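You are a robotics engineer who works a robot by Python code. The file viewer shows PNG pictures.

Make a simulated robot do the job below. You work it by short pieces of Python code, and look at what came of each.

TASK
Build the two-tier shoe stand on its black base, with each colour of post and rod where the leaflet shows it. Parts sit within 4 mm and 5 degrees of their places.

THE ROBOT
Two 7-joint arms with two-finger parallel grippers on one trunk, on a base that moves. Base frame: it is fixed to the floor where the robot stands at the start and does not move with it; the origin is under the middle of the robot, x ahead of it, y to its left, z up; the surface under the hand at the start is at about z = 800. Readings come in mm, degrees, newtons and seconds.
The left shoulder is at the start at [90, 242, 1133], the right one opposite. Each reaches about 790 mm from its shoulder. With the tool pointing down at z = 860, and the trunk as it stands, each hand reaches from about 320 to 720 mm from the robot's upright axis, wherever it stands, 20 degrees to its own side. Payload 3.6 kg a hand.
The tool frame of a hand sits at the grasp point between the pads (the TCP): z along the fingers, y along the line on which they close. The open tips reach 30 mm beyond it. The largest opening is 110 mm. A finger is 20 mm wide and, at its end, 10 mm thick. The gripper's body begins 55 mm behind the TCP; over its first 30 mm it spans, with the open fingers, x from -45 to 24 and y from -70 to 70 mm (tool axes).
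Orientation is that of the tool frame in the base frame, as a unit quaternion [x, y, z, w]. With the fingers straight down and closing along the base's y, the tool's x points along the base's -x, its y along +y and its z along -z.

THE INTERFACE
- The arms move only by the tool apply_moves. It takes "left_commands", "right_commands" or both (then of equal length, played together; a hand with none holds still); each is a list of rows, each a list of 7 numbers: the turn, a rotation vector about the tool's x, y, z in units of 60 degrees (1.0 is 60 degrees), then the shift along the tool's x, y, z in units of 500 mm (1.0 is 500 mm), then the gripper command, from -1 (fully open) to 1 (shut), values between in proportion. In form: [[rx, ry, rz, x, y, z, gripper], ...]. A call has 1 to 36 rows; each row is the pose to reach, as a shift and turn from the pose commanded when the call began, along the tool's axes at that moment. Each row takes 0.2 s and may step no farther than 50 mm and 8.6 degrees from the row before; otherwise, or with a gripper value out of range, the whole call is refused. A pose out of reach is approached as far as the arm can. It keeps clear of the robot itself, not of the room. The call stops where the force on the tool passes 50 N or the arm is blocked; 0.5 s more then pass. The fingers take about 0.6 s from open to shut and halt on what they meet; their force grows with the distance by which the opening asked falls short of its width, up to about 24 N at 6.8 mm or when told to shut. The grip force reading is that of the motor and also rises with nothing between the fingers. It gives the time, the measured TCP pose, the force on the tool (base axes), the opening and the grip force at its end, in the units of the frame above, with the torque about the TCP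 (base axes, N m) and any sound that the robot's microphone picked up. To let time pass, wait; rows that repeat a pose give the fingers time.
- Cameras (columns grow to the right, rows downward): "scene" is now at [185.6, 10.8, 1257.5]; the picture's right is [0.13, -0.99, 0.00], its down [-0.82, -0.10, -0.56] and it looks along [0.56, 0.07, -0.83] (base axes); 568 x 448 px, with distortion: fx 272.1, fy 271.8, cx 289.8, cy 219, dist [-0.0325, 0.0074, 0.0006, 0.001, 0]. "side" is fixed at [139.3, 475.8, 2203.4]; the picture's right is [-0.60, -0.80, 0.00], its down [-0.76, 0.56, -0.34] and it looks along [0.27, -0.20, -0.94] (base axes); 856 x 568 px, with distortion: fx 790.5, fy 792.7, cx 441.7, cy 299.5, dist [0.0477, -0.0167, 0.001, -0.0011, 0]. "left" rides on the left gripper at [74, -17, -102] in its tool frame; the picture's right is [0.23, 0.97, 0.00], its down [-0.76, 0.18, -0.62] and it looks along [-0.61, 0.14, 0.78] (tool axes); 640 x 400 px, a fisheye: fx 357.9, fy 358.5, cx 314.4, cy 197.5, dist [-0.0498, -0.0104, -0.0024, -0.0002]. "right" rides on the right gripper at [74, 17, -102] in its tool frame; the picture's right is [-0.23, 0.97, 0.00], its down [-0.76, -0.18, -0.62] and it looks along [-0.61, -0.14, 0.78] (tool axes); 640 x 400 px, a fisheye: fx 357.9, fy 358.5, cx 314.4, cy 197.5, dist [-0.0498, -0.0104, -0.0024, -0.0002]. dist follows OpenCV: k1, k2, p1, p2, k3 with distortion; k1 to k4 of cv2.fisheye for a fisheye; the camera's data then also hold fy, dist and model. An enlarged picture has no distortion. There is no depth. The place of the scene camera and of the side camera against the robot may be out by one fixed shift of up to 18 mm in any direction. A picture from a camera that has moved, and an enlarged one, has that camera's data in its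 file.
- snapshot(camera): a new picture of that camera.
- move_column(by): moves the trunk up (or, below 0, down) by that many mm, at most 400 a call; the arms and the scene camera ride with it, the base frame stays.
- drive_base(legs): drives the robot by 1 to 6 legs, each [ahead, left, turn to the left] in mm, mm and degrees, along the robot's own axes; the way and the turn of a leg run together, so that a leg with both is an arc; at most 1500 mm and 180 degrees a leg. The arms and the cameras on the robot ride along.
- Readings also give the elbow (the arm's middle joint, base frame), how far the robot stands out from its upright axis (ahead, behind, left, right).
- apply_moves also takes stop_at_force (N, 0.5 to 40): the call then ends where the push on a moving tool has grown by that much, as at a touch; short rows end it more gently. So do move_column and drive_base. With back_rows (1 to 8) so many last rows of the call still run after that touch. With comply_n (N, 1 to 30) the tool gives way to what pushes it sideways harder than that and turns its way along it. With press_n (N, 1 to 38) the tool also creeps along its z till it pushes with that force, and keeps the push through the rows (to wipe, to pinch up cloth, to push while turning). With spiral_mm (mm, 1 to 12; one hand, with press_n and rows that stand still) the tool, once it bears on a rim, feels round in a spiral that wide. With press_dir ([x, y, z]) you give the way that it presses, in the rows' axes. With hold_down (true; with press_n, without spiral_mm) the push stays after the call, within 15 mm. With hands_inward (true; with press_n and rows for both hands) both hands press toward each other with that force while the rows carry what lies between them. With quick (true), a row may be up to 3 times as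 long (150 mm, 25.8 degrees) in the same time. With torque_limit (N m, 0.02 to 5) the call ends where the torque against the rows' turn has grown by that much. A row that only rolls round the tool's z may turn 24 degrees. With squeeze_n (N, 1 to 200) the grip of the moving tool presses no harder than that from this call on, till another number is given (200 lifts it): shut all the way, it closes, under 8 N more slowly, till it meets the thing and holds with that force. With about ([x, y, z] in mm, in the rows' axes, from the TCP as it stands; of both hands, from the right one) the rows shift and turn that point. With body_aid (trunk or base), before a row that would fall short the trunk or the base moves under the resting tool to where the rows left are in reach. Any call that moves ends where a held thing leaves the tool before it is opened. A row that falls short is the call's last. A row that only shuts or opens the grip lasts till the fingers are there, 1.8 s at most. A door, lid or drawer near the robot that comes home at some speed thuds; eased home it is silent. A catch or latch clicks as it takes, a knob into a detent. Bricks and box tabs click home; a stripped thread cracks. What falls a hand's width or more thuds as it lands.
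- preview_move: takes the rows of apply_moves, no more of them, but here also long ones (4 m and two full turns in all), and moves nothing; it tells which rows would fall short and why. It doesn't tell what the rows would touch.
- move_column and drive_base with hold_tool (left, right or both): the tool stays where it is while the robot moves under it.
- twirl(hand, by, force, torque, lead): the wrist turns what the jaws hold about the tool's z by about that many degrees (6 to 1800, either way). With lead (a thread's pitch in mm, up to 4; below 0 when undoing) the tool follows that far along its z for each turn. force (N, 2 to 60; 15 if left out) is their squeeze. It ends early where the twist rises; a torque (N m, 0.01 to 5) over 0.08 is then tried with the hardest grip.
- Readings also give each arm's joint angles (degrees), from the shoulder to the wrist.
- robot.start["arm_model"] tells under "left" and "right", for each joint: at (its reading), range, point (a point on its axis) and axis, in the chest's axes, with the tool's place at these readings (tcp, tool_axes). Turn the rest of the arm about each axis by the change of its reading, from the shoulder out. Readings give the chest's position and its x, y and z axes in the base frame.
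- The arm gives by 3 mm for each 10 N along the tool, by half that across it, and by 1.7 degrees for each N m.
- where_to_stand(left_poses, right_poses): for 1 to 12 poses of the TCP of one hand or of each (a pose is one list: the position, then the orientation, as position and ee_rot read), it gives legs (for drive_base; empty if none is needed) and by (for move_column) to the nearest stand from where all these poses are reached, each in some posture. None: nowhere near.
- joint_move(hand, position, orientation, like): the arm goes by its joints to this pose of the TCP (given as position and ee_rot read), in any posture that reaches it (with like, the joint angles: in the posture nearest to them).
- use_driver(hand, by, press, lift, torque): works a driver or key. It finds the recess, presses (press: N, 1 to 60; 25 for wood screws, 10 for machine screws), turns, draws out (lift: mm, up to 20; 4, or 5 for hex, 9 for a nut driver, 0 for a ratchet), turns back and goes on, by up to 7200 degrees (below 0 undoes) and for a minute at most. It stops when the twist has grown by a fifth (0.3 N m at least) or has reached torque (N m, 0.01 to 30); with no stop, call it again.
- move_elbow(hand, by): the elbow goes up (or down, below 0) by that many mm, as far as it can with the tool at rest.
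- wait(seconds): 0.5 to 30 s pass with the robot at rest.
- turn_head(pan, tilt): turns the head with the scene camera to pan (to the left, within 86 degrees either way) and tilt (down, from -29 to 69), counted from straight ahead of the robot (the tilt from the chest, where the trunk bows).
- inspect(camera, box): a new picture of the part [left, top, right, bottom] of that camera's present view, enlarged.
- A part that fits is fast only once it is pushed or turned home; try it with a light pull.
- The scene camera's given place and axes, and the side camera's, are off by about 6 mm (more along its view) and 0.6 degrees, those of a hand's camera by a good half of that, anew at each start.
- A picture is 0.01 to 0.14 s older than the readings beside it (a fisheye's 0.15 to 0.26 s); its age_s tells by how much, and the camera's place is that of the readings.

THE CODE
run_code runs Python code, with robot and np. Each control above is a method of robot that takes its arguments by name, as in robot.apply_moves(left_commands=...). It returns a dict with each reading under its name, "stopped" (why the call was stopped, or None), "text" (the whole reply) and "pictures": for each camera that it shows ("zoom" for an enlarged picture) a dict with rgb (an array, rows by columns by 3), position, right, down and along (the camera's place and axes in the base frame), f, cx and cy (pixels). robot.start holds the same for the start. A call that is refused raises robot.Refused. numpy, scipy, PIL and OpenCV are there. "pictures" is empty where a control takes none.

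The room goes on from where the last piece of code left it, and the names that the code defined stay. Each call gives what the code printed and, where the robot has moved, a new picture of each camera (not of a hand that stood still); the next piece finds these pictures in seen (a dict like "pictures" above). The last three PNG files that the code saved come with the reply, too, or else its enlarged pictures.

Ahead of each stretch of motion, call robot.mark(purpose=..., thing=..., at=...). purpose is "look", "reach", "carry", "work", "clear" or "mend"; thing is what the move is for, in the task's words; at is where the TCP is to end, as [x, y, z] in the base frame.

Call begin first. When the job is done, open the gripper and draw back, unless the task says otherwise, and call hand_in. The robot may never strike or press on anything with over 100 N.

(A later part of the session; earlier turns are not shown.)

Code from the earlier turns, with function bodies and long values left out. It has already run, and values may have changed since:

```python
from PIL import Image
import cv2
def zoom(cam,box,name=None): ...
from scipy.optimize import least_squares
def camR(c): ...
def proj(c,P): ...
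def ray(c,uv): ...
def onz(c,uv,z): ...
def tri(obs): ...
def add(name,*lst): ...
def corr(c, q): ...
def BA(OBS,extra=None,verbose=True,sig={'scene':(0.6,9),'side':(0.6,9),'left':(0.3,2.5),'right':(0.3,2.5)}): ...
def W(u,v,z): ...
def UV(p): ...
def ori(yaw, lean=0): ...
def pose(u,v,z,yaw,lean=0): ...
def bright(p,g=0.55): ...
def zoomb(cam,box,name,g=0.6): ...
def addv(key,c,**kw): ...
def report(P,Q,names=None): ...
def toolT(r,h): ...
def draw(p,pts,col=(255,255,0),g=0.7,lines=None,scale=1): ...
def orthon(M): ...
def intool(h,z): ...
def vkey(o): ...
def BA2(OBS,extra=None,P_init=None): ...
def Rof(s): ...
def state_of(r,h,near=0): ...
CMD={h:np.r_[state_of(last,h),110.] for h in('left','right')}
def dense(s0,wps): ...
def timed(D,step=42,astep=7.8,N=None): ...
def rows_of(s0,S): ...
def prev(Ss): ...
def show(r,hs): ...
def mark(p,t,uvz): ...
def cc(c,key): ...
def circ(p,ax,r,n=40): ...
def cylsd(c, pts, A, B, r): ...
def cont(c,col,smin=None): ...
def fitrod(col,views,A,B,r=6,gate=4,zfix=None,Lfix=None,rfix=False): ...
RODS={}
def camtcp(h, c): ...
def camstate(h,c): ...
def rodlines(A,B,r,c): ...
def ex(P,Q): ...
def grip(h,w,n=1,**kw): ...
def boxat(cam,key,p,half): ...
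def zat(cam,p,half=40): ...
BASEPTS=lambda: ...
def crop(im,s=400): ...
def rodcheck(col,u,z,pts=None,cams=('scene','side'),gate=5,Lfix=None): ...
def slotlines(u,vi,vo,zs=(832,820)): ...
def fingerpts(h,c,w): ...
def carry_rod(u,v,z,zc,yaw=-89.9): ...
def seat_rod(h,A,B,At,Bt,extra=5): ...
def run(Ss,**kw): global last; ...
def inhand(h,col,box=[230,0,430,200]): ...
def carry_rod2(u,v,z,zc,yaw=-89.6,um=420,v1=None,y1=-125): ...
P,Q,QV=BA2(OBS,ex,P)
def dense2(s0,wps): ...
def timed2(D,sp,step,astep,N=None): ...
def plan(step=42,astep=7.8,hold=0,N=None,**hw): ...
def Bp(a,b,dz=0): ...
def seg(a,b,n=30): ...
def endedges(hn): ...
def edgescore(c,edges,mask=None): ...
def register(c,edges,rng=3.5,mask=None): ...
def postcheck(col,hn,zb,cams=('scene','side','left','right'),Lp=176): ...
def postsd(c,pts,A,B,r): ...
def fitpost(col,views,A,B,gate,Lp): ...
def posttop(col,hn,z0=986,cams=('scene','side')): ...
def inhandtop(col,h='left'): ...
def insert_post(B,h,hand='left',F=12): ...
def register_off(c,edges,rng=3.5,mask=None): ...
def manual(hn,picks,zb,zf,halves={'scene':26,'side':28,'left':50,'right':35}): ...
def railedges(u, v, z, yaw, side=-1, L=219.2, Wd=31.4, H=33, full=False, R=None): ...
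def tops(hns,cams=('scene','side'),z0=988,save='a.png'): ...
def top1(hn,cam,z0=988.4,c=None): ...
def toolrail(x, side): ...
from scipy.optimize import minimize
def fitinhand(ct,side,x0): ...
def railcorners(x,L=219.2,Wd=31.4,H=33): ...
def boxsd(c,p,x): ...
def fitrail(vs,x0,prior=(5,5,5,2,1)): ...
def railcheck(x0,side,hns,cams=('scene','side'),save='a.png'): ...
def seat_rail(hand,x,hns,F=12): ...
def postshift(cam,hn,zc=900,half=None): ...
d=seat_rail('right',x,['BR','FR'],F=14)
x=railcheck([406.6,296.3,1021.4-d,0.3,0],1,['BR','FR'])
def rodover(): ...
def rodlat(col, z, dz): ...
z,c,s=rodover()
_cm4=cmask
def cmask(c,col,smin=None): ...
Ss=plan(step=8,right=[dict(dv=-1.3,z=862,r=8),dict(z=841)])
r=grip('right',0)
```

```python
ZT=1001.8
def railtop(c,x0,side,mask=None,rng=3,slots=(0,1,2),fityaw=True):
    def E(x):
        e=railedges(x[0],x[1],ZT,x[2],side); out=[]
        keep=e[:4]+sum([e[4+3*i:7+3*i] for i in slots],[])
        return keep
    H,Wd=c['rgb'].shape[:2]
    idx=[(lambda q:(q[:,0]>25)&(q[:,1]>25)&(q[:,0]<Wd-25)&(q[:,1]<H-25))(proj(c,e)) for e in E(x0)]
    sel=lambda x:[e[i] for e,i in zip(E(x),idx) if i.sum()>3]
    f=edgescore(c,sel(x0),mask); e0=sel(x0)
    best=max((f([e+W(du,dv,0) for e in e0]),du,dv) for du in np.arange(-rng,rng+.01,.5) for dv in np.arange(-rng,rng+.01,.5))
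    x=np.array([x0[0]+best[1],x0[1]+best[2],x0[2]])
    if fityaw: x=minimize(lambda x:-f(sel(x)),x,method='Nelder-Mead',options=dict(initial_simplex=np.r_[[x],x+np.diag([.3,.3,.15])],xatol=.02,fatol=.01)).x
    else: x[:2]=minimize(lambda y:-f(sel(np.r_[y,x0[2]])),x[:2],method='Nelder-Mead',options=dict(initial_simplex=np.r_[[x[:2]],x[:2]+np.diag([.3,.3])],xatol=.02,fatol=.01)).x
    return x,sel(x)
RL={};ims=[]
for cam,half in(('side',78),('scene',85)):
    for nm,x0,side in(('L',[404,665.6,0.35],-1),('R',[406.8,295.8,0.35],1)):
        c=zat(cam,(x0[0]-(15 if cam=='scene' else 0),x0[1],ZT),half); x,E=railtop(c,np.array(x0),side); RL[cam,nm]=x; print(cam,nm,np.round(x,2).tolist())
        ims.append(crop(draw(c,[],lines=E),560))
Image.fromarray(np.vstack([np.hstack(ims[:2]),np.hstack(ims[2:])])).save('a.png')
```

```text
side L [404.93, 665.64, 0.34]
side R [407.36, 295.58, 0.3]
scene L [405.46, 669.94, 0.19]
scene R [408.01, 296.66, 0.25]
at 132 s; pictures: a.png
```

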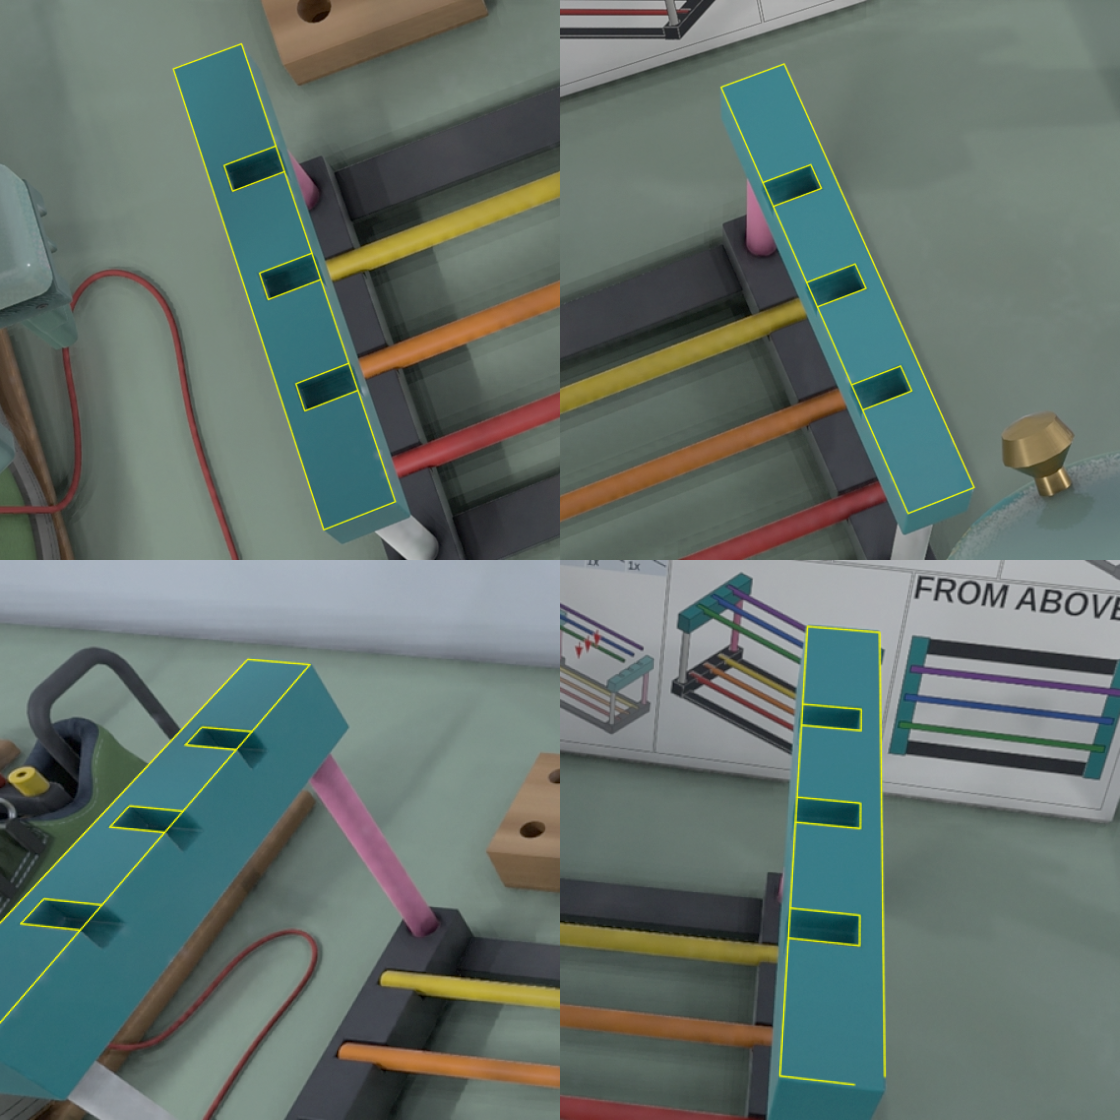

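```python
def slot(cam,nm,i,R=None):
    x=(R or RL)[cam,nm]; s=(i-1)*52.2; t=np.radians(x[2]); b=7.2*(1 if nm=='L' else -1)
    return np.array([x[0]+s*np.cos(t)-b*np.sin(t),x[1]+s*np.sin(t)+b*np.cos(t),ZT-5.8])
def carry_top(i,du=-1.5,dv=0):
    m=(slot('side','L',i)+slot('side','R',i))/2; u,v=m[0]+du,m[1]+dv; v0=CMD['right'][1]
    return plan(right=[dict(z=890,r=25,sp=0.7),dict(u=455,v=max(v0+40,20),z=1068,yaw=-160,r=60),dict(u=u+3,v=v-25,z=1062,yaw=-93,r=22),dict(u=u,v=v,z=1037,yaw=-89.62,sp=0.6)]),m
Ss,m=carry_top(0)
for s in Ss['right']:
    p=W(*s[:3]);R=Rof(s); print(s[:4],'a',UV(p+R.apply([-192,0,23])),'b',UV(p+R.apply([192,0,23])))
r=prev(Ss); assert 'every row' in r['text']
mark('carry','green rod',(m[0],m[1],1020))
r=run(Ss)
```

```text
[ 490.5    3.   851.9 -180. ] a [298.5   3.  828.9] b [682.5   3.  828.9]
[ 490.3    3.2  875.1 -179.9] a [298.3   2.9 852.1] b [682.3   3.6 852.1]
[ 486.4    7.6  910.4 -177.7] a [294.6  -0.1 887.4] b [678.2  15.4 887.4]
[ 478.5   16.5  950.1 -173.3] a [287.8  -6.1 927.1] b [669.2  39.1 927.1]
[ 470.6   25.4  989.8 -168.8] a [282.3 -11.9 966.8] b [658.9  62.7 966.8]
[ 462.4   36.  1028.9 -164.1] a [ 277.7  -16.6 1005.9] b [ 647.    88.6 1005.9]
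[ 451.8   61.9 1058.4 -157.6] a [ 274.2  -11.2 1035.4] b [ 629.3  135.  1035.4]
[ 441.1  100.5 1067.1 -150.7] a [ 273.8    6.4 1044.1] b [ 608.5  194.6 1044.1]
[ 431.4  140.8 1066.6 -144.1] a [ 275.8   28.2 1043.6] b [ 586.9  253.4 1043.6]
[ 421.7  181.1 1066.  -137.6] a [ 280.    51.5 1043. ] b [ 563.4  310.6 1043. ]
[ 411.9  221.3 1065.4 -131. ] a [ 285.9   76.5 1042.4] b [ 538.   366.2 1042.4]
[ 402.2  261.6 1064.8 -124.5] a [ 293.5  103.3 1041.8] b [ 510.9  419.9 1041.8]
[ 392.5  301.9 1064.2 -117.9] a [ 302.6  132.2 1041.2] b [ 482.4  471.5 1041.2]
[ 382.8  342.1 1063.6 -111.4] a [ 312.7  163.4 1040.6] b [ 452.8  520.9 1040.6]
[ 373.1  382.4 1063.1 -104.8] a [ 323.9  196.8 1040.1] b [ 422.2  568.  1040.1]
[ 363.3  422.7 1062.5  -98.3] a [ 335.6  232.7 1039.5] b [ 391.1  612.7 1039.5]
[ 355.4  458.4 1056.5  -92.7] a [ 346.5  266.6 1033.5] b [ 364.3  650.2 1033.5]
[ 353.1  474.6 1042.7  -90.4] a [ 351.8  282.6 1019.7] b [ 354.4  666.6 1019.7]
[ 352.4  480.3 1037.   -89.6] a [ 353.7  288.3 1014. ] b [ 351.2  672.3 1014. ]
{'right': 19} every row is in reach
right meas [ 350.6  477.9 1039.8  -89.8    0.3    0. ] cmd [ 352.4  480.3 1037.   -89.6    0.     0.     0. ] w 10.8 gf 24.7 F [ 0.5  0.3 -0.6] T [-0.0, 0.01, 0.01] q [118.8, -17.4, -87.2, 79.6, -108.8, 109.9, -28.2]
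t 136.1 stopped None ["right joints allow a turn about the tool's z of: [220.0, -140.0]"]
at 136 s; pictures: scene, right, side
```

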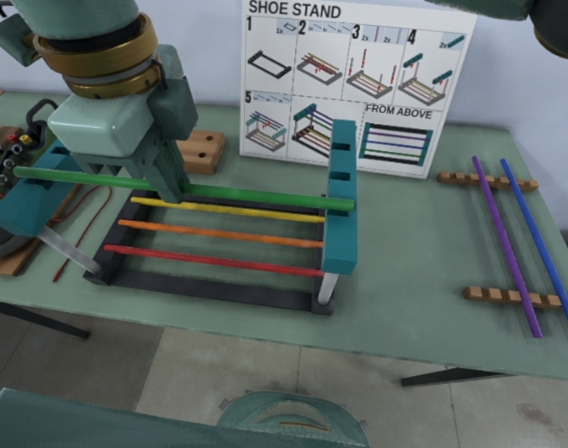

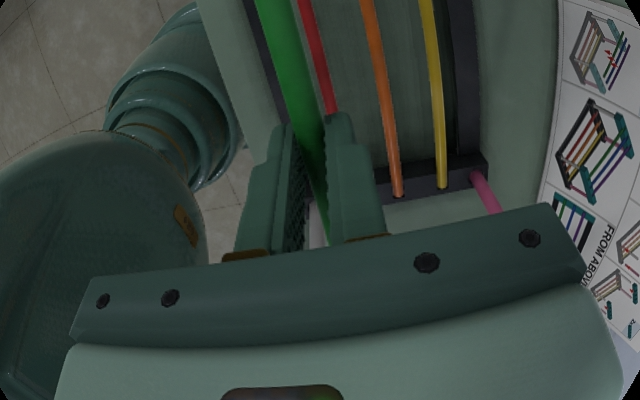

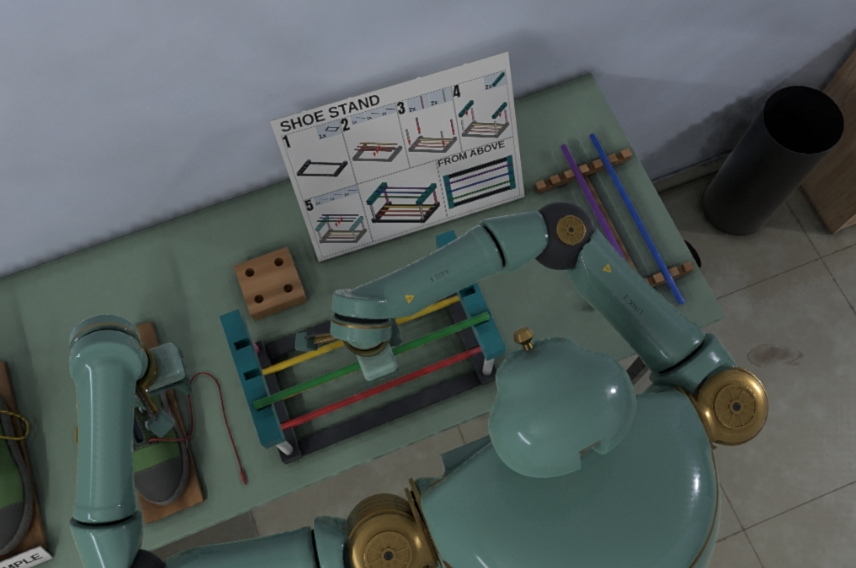

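```python
def topcheck(col,i,z,save='a.png',gate=6):
    vs=[];lines=[]
    for cam in('scene','side'):
        for nm,side in(('L',-1),('R',1)):
            t=slot('side',nm,i); x0=RL['side',nm]
            cr=zat(cam,(x0[0]-(15 if cam=='scene' else 0),x0[1],ZT),{'side':78,'scene':85}[cam])
            mk=sum(cmask(cr,k) for k in('green','blue','purple')); mk=cv2.dilate((mk>0).astype(np.uint8),np.ones((9,9),np.uint8))
            x,_=railtop(cr,np.array([*RL[cam,nm][:2],x0[2]]),side,mask=mk,fityaw=False,rng=2.5)
            print(cam,nm,'rail shift',np.round(x[:2]-x0[:2],2))
            c=zat(cam,(t[0],t[1]+side*22,z-4),{'scene':52,'side':36}[cam])
            if cam=='scene': c['position']=c['position']-W(x[0]-x0[0],x[1]-x0[1],0)
            vs.append(c); lines.append(railedges(x0[0],x0[1],ZT,x0[2],side))
    tl,tr=slot('side','L',i),slot('side','R',i)
    A,B=np.r_[tl[:2],z],np.r_[tr[:2],z]
    A,B,r=fitrod(col,vs,A,B,r=5.7,gate=gate); A,B,r=fitrod(col,vs,A,B,r=r,gate=2)
    print('left end off',A-tl,'right end off',B-tr)
    ims=[crop(draw(c,[],lines=rodlines(A,B,r,c)+l),448) for c,l in zip(vs,lines)]
    Image.fromarray(np.vstack([np.hstack(ims[k:k+2]) for k in(0,2)])).save(save)
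    return A,B,tl,tr
A,B,tl,tr=topcheck('green',0,1016)
```

```text
scene L rail shift [0.5 4.2]
scene R rail shift [0.9 0.9]
side L rail shift [-0.1  0. ]
side R rail shift [-0.1  0.3]
green A [ 351.6  670.9 1016.2] B [ 354.1  286.6 1014.5] mid [ 352.8  478.8 1015.3] L 384.4 r 5.73 res [0.36, 0.15, 0.11, 0.11]
green A [ 351.6  670.9 1016.2] B [ 354.1  286.6 1014.5] mid [ 352.8  478.8 1015.3] L 384.4 r 5.73 res [0.36, 0.15, 0.11, 0.11]
left end off [-1.1 -1.6 20.2] right end off [-1.1 -1.5 18.5]
at 136 s; pictures: a.png
```

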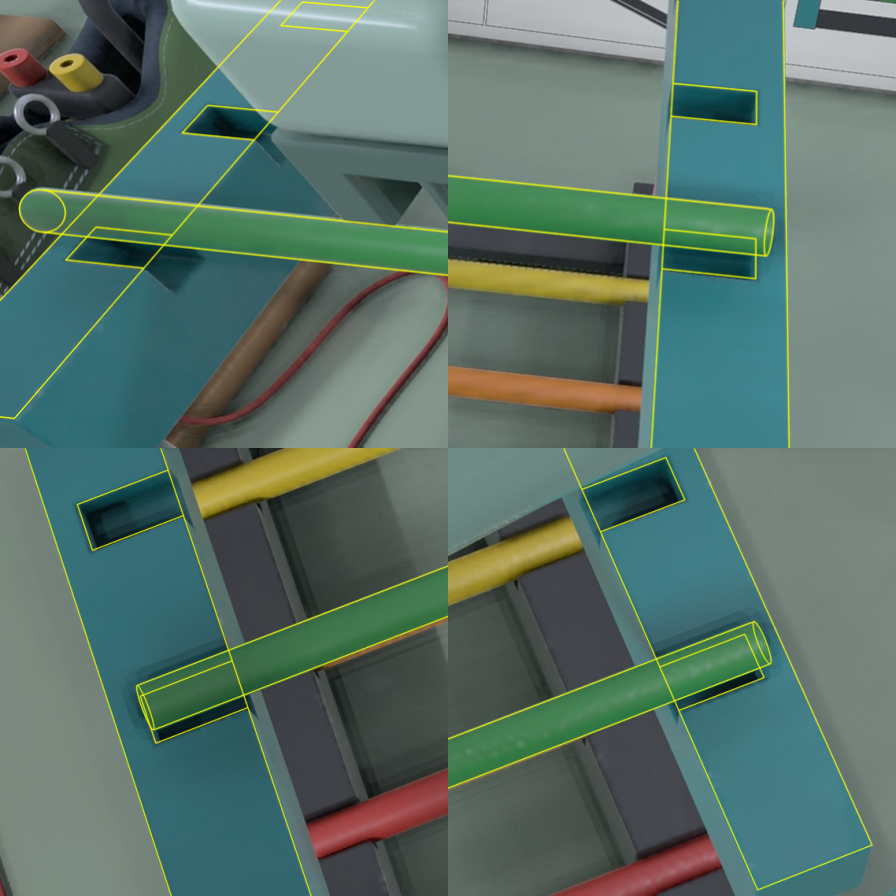

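```python
r=seat_rod('right',A,B,tl,tr)
A,B,tl,tr=topcheck('green',0,996.5)
```

```text
corr [  1.1   1.6 -19.3] 0.011695360184323982
right meas [ 352.5  480.  1019.8  -89.8    0.3    0. ] cmd [ 353.6  481.9 1019.8  -89.6    0.     0.     0. ] w 10.8 gf 24.0 F [-0.7  0.1 -1.6] T [0.03, 0.01, 0.03] q [116.7, -17.9, -88.8, 79.6, -109.6, 108.0, -27.2]
t 138.3 stopped stopped in row 9 (right hand): the force on the tool changed by as much as was asked; the commanded pose now lies on the row's line, as far along as the tool got ["right joints allow a turn about the tool's z of: [220.0, -140.0]", "stopped in row 9 (right hand): the force on the tool changed by as much as was asked; the commanded pose now lies on the row's line, as far along as the tool got"]
scene L rail shift [1.2 4.5]
scene R rail shift [1.7 1.1]
side L rail shift [0.3 0.1]
side R rail shift [0.4 0.3]
green A [354.3 673.8 995.4] B [356.8 288.5 994.8] mid [355.6 481.2 995.1] L 385.3 r 5.62 res [0.39, 0.35, 0.13, 0.2]
green A [354.3 673.8 995.5] B [356.9 288.5 994.5] mid [355.6 481.2 995. ] L 385.4 r 5.67 res [0.32, 0.25, 0.09, 0.16]
left end off [ 1.6  1.3 -0.5] right end off [ 1.7  0.4 -1.5]
at 138 s; pictures: scene, right, side, a.png
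```

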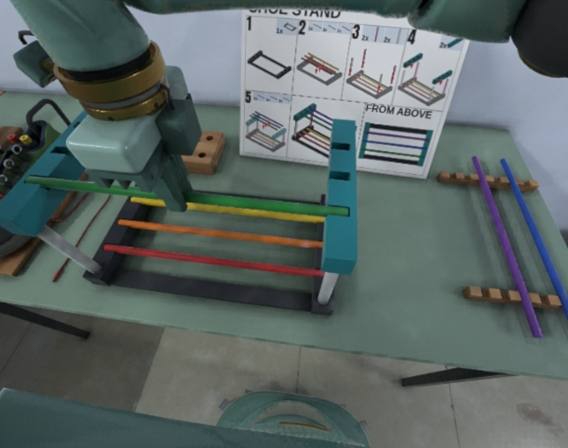

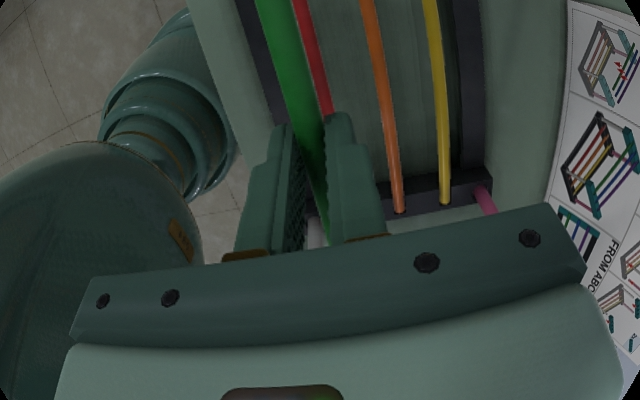

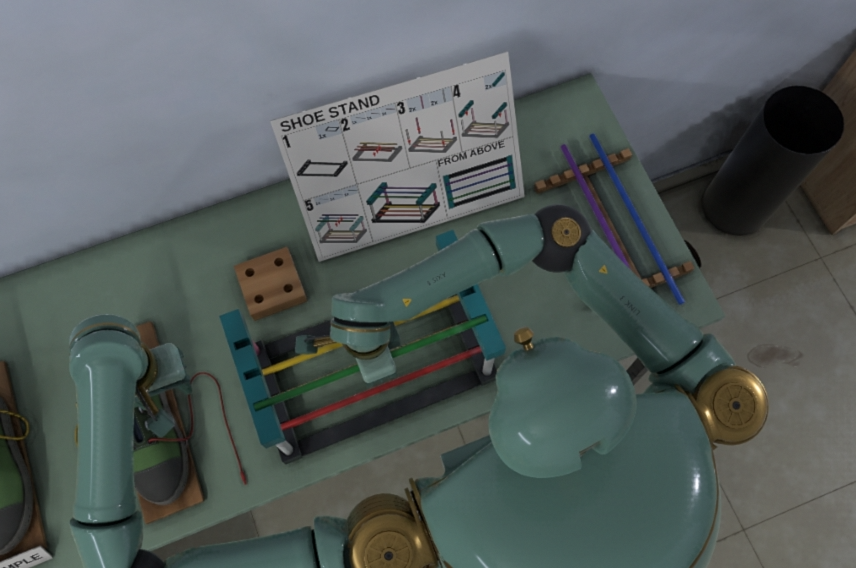

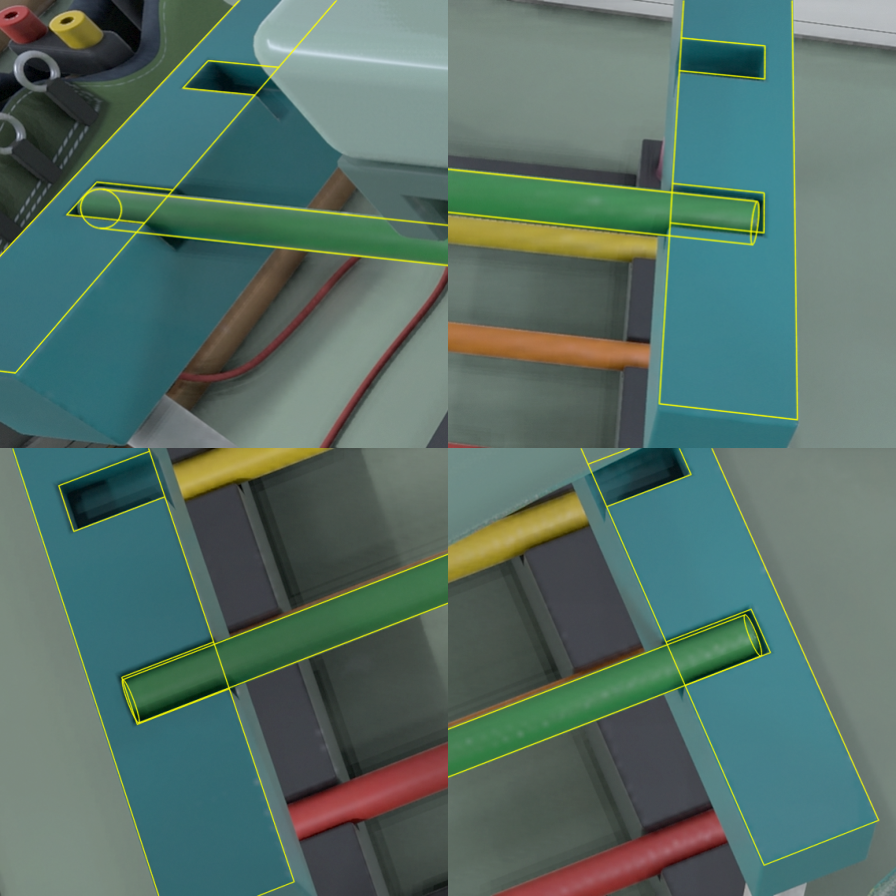

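```python
mark('clear','green rod',(353,481,1070))
r=grip('right',26)
Ss=plan(hold=1,right=[dict(z=1072,r=25,sp=0.7),dict(u=440,v=160,z=1062,yaw=-140,r=60),dict(u=488,v=-83,z=925,yaw=-177,r=30),dict(u=490.5,v=-90,z=875,yaw=-180,sp=0.7)])
r=prev(Ss); assert 'every row' in r['text']
mark('reach','blue rod',(490.5,-90,841))
r=run(Ss)
z,c,s=rodover(); y=rodlat('blue',z,s[2]-818.5)
```

```text
right meas [ 353.1  479.5 1020.   -89.8    0.4    0.1] cmd [ 353.6  481.9 1019.8  -89.6    0.     0.    26. ] w 25.6 gf 0.1 F [ 0.3 -0.1  0.8] T [0.03, 0.02, 0.0] q [116.7, -17.7, -88.8, 80.0, -109.6, 107.9, -27.0]
t 138.9 stopped None ["right joints allow a turn about the tool's z of: [220.0, -140.0]"]
{'right': 21} every row is in reach
right meas [ 489.5  -90.2  871.9 -180.4   -0.3    0.4] cmd [ 490.5  -90.   875.  -180.     0.     0.    26. ] w 25.6 gf 0.0 F [-0.1 -0.1  0. ] T [0.05, 0.02, 0.03] q [97.6, 67.5, -97.4, 97.4, -121.0, 94.9, 1.9]
t 143.3 stopped None ["right joints allow a turn about the tool's z of: [190.0, -180.0]"]
cam tcp [ 489.4  -92.7  872.2 -180.2   -0.3    0.4]
blue tool y, z, slope deg [-0.34, 52.59, 0.08]
at 143 s; pictures: scene, right, side, b.png
```

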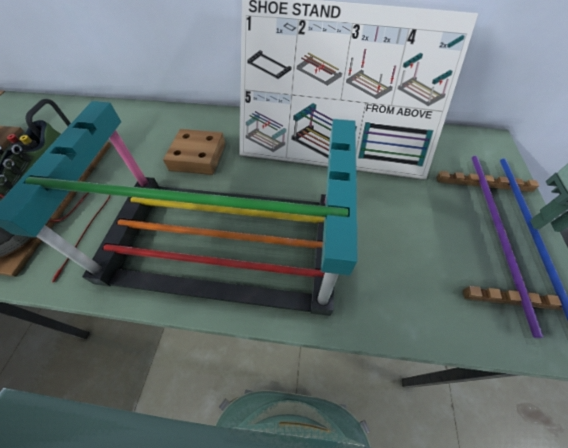

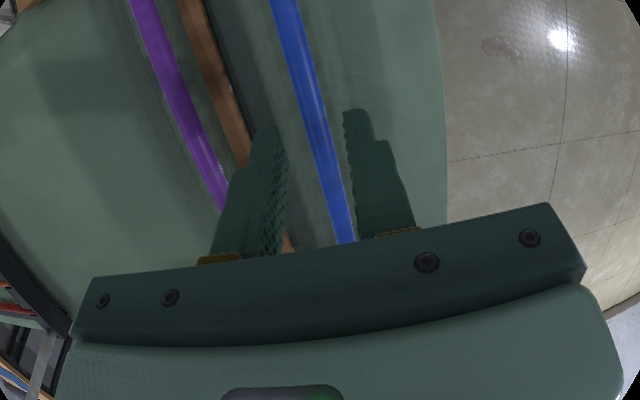

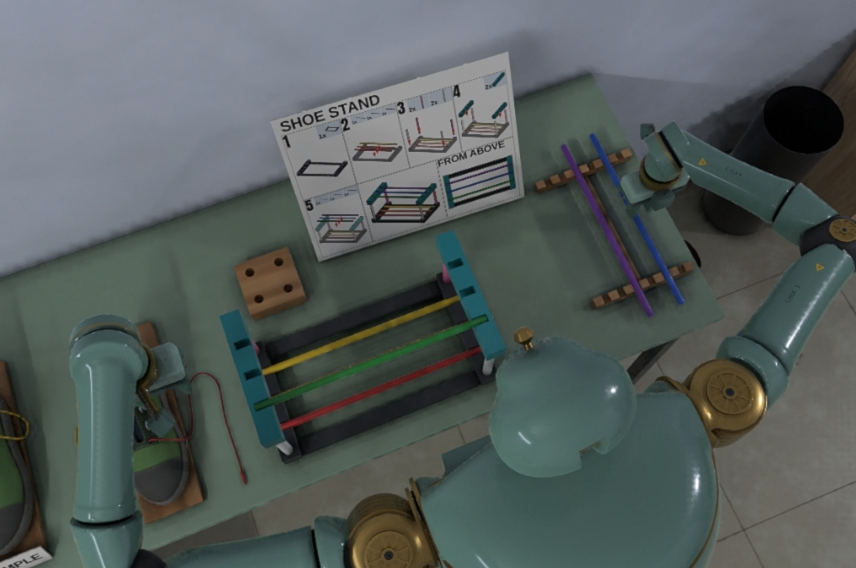

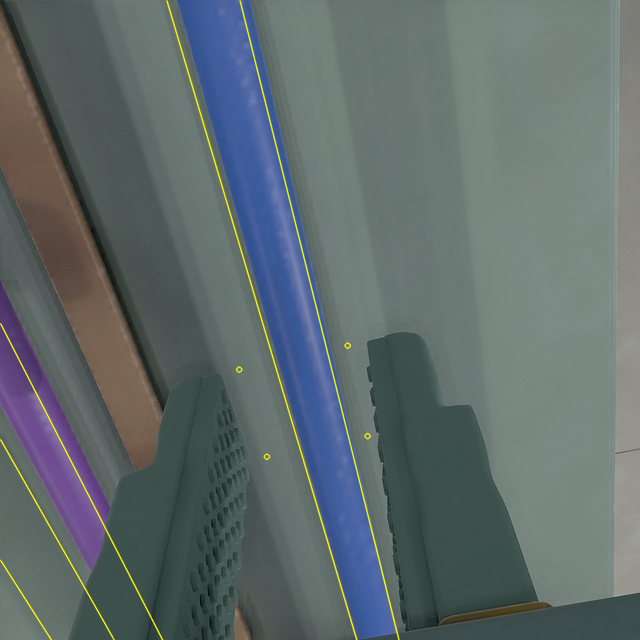

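```python
CMD['right']=np.array([489.6,-91.2,872.1,-180.25,-0.25,0.35,26])
Ss=plan(step=9,right=[dict(dv=0.4,u=490.2,z=862,yaw=-180.1,lean=0,roll=0,r=8),dict(z=841)])
r=run(Ss,stop_at_force=4); assert not r['stopped']
r=grip('right',0); assert 9<r['right_grip_width']<13
Ss,m=carry_top(1,du=-1,dv=0)
r=prev(Ss); assert 'every row' in r['text']
mark('carry','blue rod',(m[0],m[1],1020))
r=run(Ss)
A,B,tl,tr=topcheck('blue',1,1014)
```

```text
right meas [ 491.1  -90.5  841.7 -179.8    0.4   -0.1] cmd [ 490.2  -90.8  841.  -180.1    0.     0.    26. ] w 25.6 gf 0.1 F [ 0.8  0.3 -0.4] T [-0.01, -0.01, -0.03] q [93.5, 66.6, -97.6, 96.5, -121.7, 89.7, 4.1]
t 145.3 stopped None ["right joints allow a turn about the tool's z of: [170.0, -180.0]"]
right meas [ 491.2  -90.1  841.8 -179.8    0.5    0.1] cmd [ 490.2  -90.8  841.  -180.1    0.     0.     0. ] w 10.8 gf 24.1 F [ 0.3  0.5 -0.1] T [0.01, -0.05, -0.01] q [93.5, 66.6, -97.6, 96.5, -121.7, 89.7, 4.2]
t 145.9 stopped None ["right joints allow a turn about the tool's z of: [170.0, -180.0]"]
{'right': 20} every row is in reach
right meas [ 402.7  481.2 1036.8  -89.5    0.    -0.3] cmd [ 405.1  480.6 1037.   -89.6    0.     0.     0. ] w 10.8 gf 24.2 F [ 0.9  0.4 -1. ] T [-0.0, -0.03, 0.01] q [119.0, -18.8, -90.5, 68.3, -108.0, 110.1, -39.0]
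t 150.4 stopped None ["right joints allow a turn about the tool's z of: [230.0, -130.0]"]
scene L rail shift [1.1 4.6]
scene R rail shift [1.5 0.9]
side L rail shift [-0.4  0. ]
side R rail shift [-0.6  0.1]
blue A [ 402.4  674.2 1010.7] B [ 406.1  289.4 1013.3] mid [ 404.2  481.8 1012. ] L 384.8 r 5.82 res [0.28, 0.1, 0.1, 0.09]
blue A [ 402.4  674.2 1010.7] B [ 406.1  289.4 1013.3] mid [ 404.2  481.8 1012. ] L 384.8 r 5.82 res [0.28, 0.1, 0.1, 0.09]
left end off [-2.5  1.3 14.7] right end off [-1.3  1.  17.3]
at 150 s; pictures: scene, right, side, a.png
```

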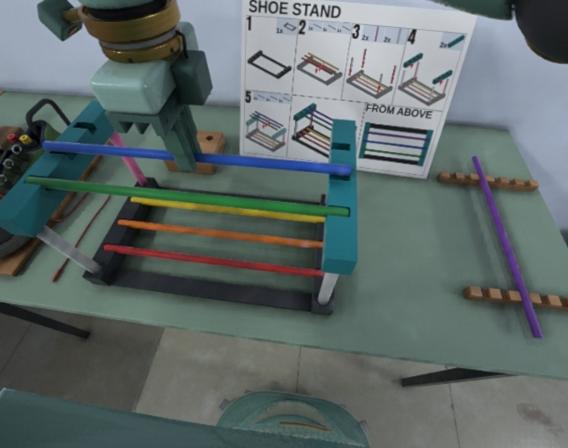

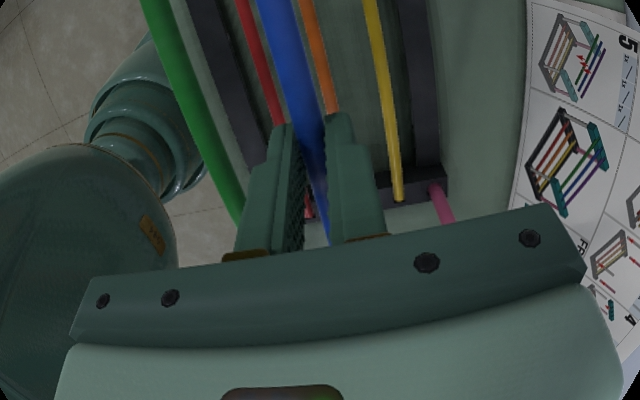

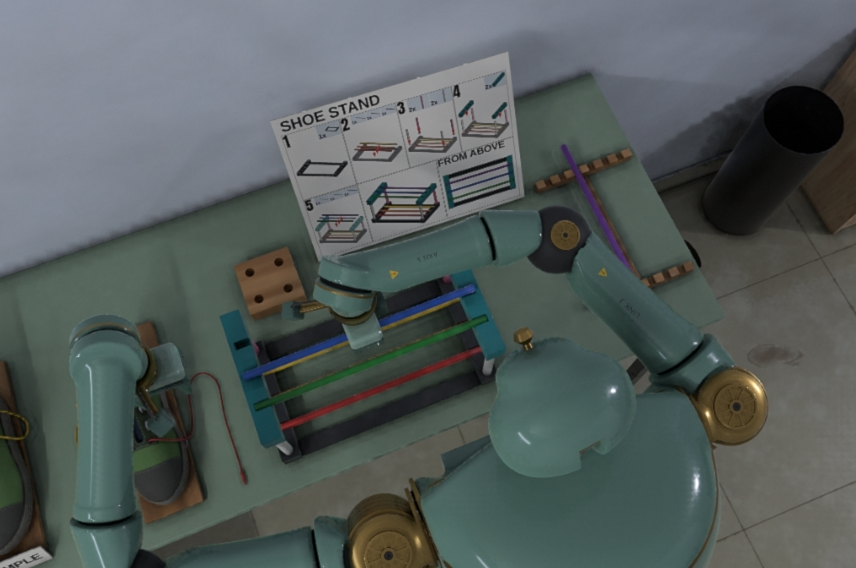

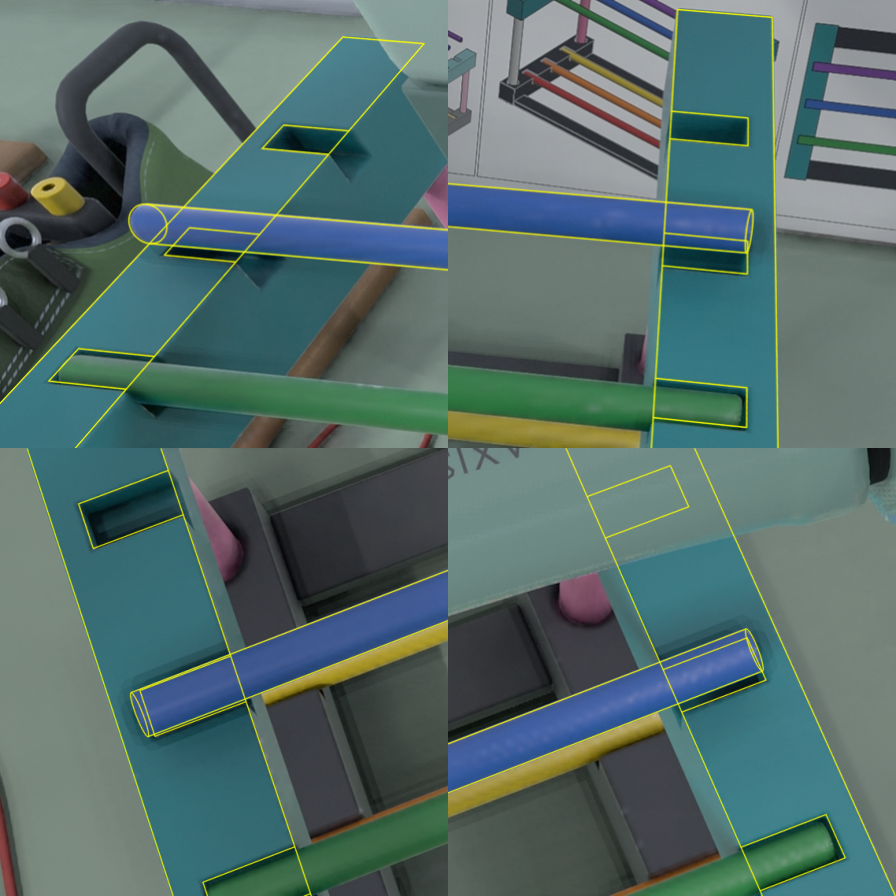

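```python
o=np.array([-0.4,0.1,0])
r=seat_rod('right',A,B,tl+o,tr+o)
A,B,tl,tr=topcheck('blue',1,996)
```

```text
corr [  1.5  -1.1 -16. ] -0.17954978675539904
right meas [ 403.2  480.2 1022.5  -89.5    0.    -0.3] cmd [ 406.7  479.5 1022.5  -89.8    0.     0.     0. ] w 10.8 gf 24.2 F [ 0.6  0.7 -0.2] T [0.06, 0.02, -0.04] q [117.2, -18.4, -91.5, 69.2, -108.6, 108.4, -37.8]
t 152.5 stopped stopped in row 8 (right hand): the force on the tool changed by as much as was asked; the commanded pose now lies on the row's line, as far along as the tool got ["right joints allow a turn about the tool's z of: [230.0, -130.0]", "stopped in row 8 (right hand): the force on the tool changed by as much as was asked; the commanded pose now lies on the row's line, as far along as the tool got"]
scene L rail shift [1.  4.7]
scene R rail shift [1.6 0.8]
side L rail shift [-0.1 -0. ]
side R rail shift [-0.1  0.1]
blue A [404.8 673.2 996.6] B [408.1 287.8 996.9] mid [406.4 480.5 996.8] L 385.5 r 5.71 res [0.16, 0.31, 0.12, 0.16]
blue A [404.8 673.3 996.6] B [408.2 287.7 996.7] mid [406.5 480.5 996.6] L 385.6 r 5.74 res [0.17, 0.18, 0.11, 0.14]
left end off [-0.1  0.5  0.6] right end off [ 0.8 -0.7  0.7]
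at 153 s; pictures: scene, right, side, a.png
```

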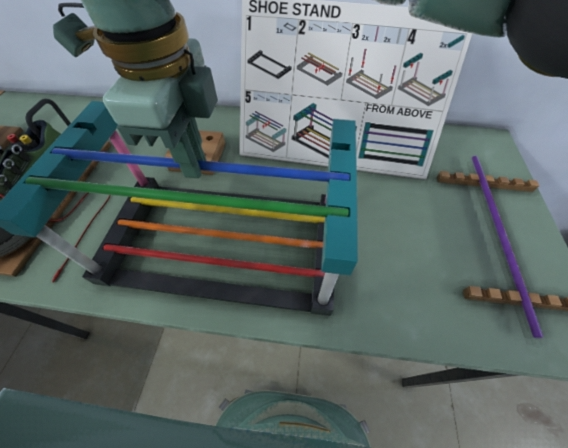

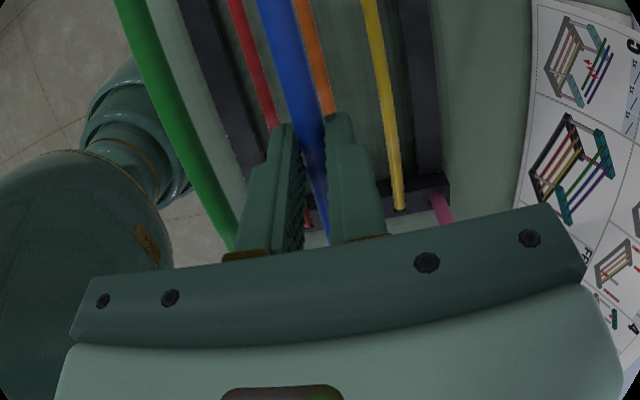

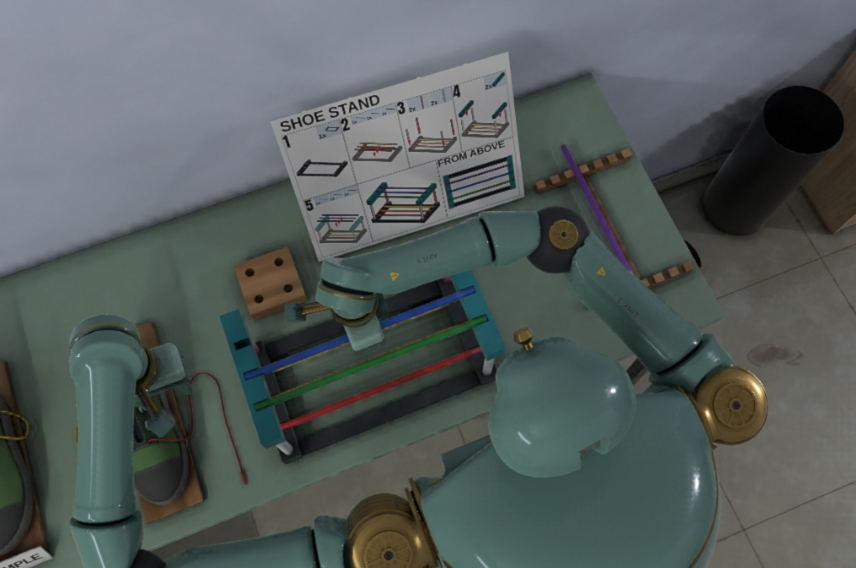

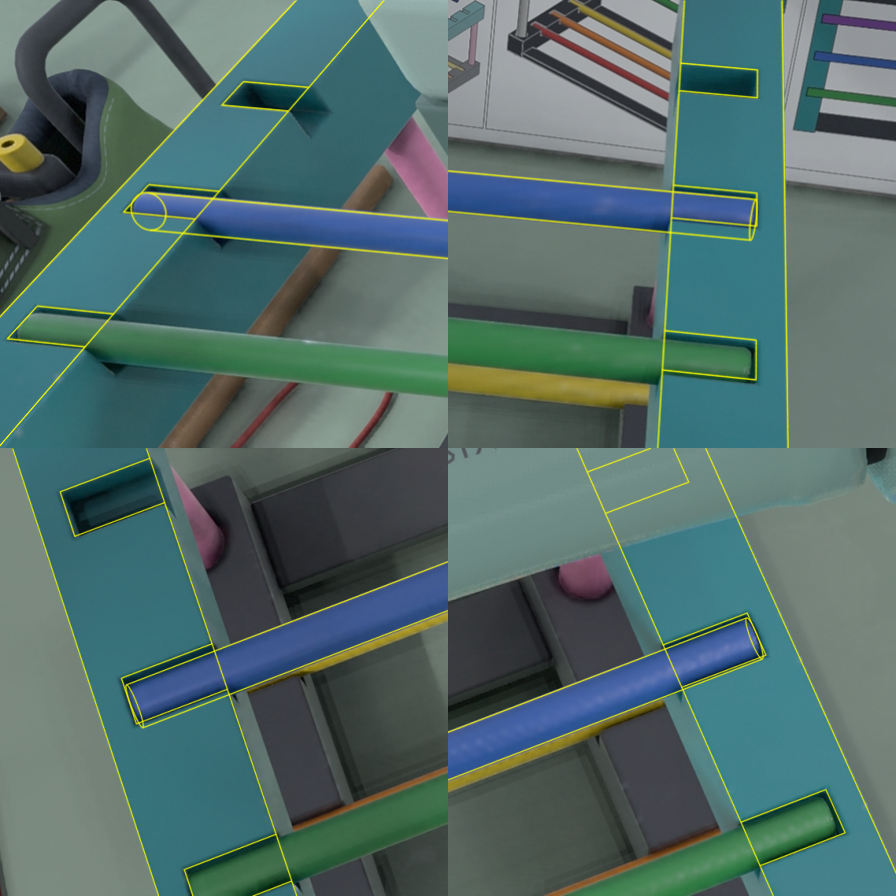

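```python
mark('clear','blue rod',(405,480,1072))
r=grip('right',26)
CMD['right']=np.array([404.2,480.0,1021.8,-89.6,0.05,-0.25,26])
Ss=plan(hold=1,right=[dict(z=1072,r=25,sp=0.7),dict(u=450,v=170,z=1062,yaw=-145,lean=0,roll=0,r=60),dict(u=488,v=-20,z=925,yaw=-177,r=30),dict(u=490.3,v=-27,z=875,yaw=-180,sp=0.7)])
r=prev(Ss); assert 'every row' in r['text']
mark('reach','purple rod',(490.3,-27,841))
zblue=z
r=run(Ss)
z,c,s=rodover(); y=rodlat('purple',z,s[2]-819.5)
cb=cc(zblue,'right')
for zz in(805,808,811,814):
    print(zz,'from blue view',[round(UV(onz(cb,p,zz))[1],1) for p in((0,170),(85,200))],'now',[round(UV(onz(c,p,zz))[1],1) for p in((300,50),(350,50))])
```

```text
right meas [ 404.3  480.3 1022.7  -89.5    0.    -0.2] cmd [ 406.7  479.5 1022.5  -89.8    0.     0.    26. ] w 25.8 gf 0.1 F [-0.2  0.6  0.2] T [-0.0, -0.02, 0.01] q [117.2, -18.5, -91.5, 69.3, -108.6, 108.4, -37.7]
t 153.4 stopped None ["right joints allow a turn about the tool's z of: [230.0, -130.0]"]
{'right': 19} every row is in reach
right meas [ 489.3  -28.2  876.2 -180.    -0.2   -0.3] cmd [ 490.3  -27.   875.  -180.     0.     0.    26. ] w 25.8 gf 0.1 F [-0.5  0.2  0.1] T [0.05, 0.02, -0.01] q [99.1, 61.7, -98.1, 103.3, -123.0, 96.7, 12.6]
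t 157.4 stopped None ["right joints allow a turn about the tool's z of: [180.0, -190.0]"]
cam tcp [ 490.4  -28.4  875.8 -179.8   -0.2   -0.3]
purple tool y, z, slope deg [-0.34, 56.34, -0.12]
805 from blue view [np.float64(-40.8), np.float64(-55.0)] now [np.float64(-39.9), np.float64(-49.0)]
808 from blue view [np.float64(-42.1), np.float64(-55.9)] now [np.float64(-40.0), np.float64(-48.9)]
811 from blue view [np.float64(-43.3), np.float64(-56.9)] now [np.float64(-40.0), np.float64(-48.8)]
814 from blue view [np.float64(-44.5), np.float64(-57.9)] now [np.float64(-40.1), np.float64(-48.7)]
at 157 s; pictures: scene, right, side, b.png
```

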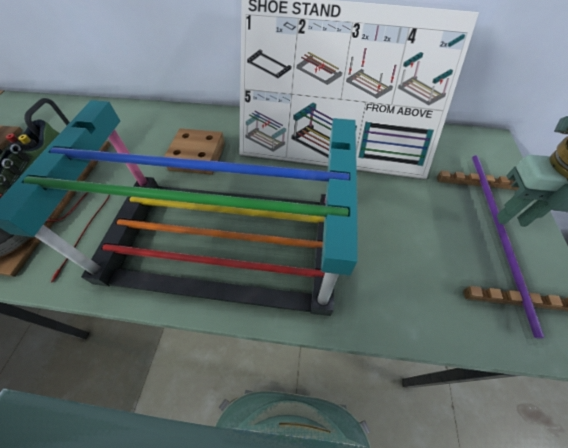

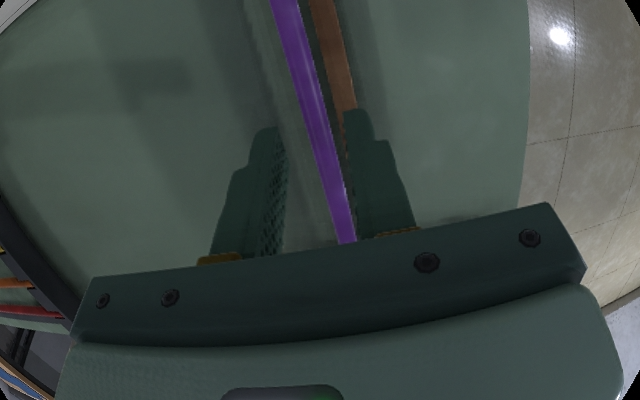

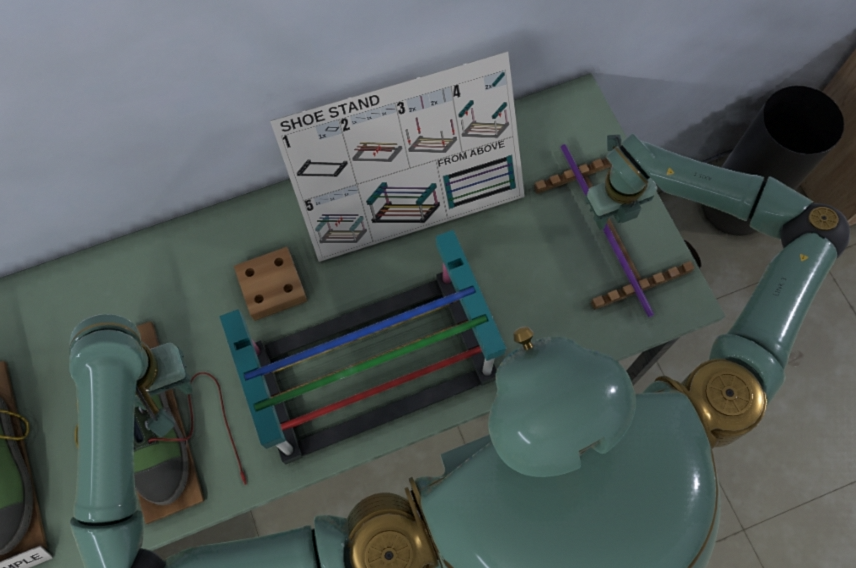

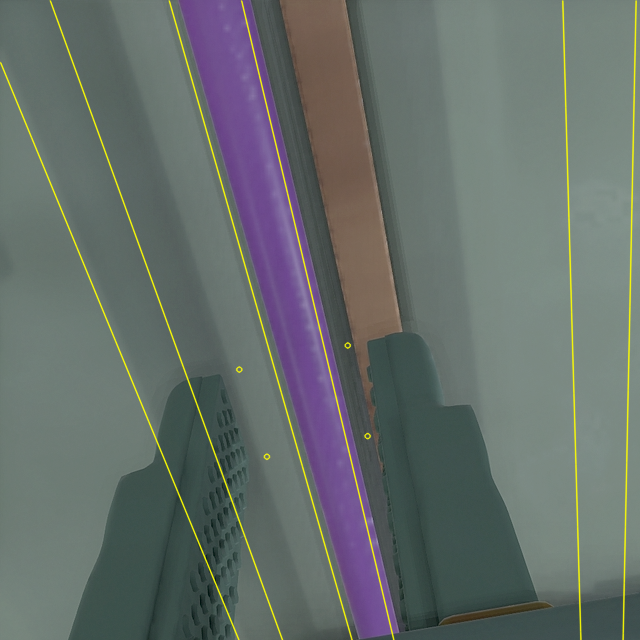

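```python
Ss=plan(step=9,right=[dict(dv=0.4,z=862,r=8),dict(z=840.5)])
r=run(Ss,stop_at_force=4); assert not r['stopped']
r=grip('right',0); assert 9<r['right_grip_width']<13
Ss,m=carry_top(2,du=-0.5,dv=0)
r=prev(Ss); assert 'every row' in r['text']
mark('carry','purple rod',(m[0],m[1],1020))
r=run(Ss)
A,B,tl,tr=topcheck('purple',2,1013)
```

```text
right meas [ 490.7  -26.2  841.2 -179.8   -0.2   -0.4] cmd [ 490.3  -26.6  840.5 -180.     0.     0.    26. ] w 25.8 gf 0.1 F [-0.1 -0.5  0.5] T [0.02, 0.01, -0.02] q [94.3, 60.5, -98.3, 101.5, -123.9, 91.6, 14.7]
t 159.3 stopped None ["right joints allow a turn about the tool's z of: [180.0, -190.0]"]
right meas [ 490.8  -28.5  840.3 -179.8   -0.2   -0.4] cmd [ 490.3  -26.6  840.5 -180.     0.     0.     0. ] w 10.8 gf 24.0 F [ 0.1 -0.3 -0.4] T [0.01, -0.03, 0.03] q [94.3, 60.5, -98.3, 101.2, -123.9, 91.6, 14.5]
t 159.9 stopped None ["right joints allow a turn about the tool's z of: [180.0, -190.0]"]
{'right': 20} every row is in reach
right meas [ 457.   481.6 1035.4  -89.5   -0.4   -0.3] cmd [ 457.8  480.9 1037.   -89.6    0.     0.     0. ] w 10.8 gf 23.9 F [-0.3  0.2 -0.5] T [0.01, -0.02, -0.05] q [118.9, -22.3, -94.8, 52.5, -106.7, 111.2, -52.3]
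t 164.4 stopped None ["right joints allow a turn about the tool's z of: [230.0, -120.0]"]
scene L rail shift [1.  4.5]
scene R rail shift [1.5 0.8]
side L rail shift [0.1 0.1]
side R rail shift [-0.1  0. ]
purple A [ 457.1  671.8 1012.8] B [ 460.4  288.3 1014.3] mid [ 458.7  480.  1013.5] L 383.5 r 5.58 res [0.52, 0.19, 0.14, 0.19]
purple A [ 457.1  671.8 1012.7] B [ 460.5  288.3 1014.3] mid [ 458.8  480.  1013.5] L 383.5 r 5.60 res [0.52, 0.18, 0.12, 0.17]
left end off [-0.  -1.3 16.7] right end off [ 0.9 -0.4 18.3]
at 164 s; pictures: scene, right, side, a.png
```

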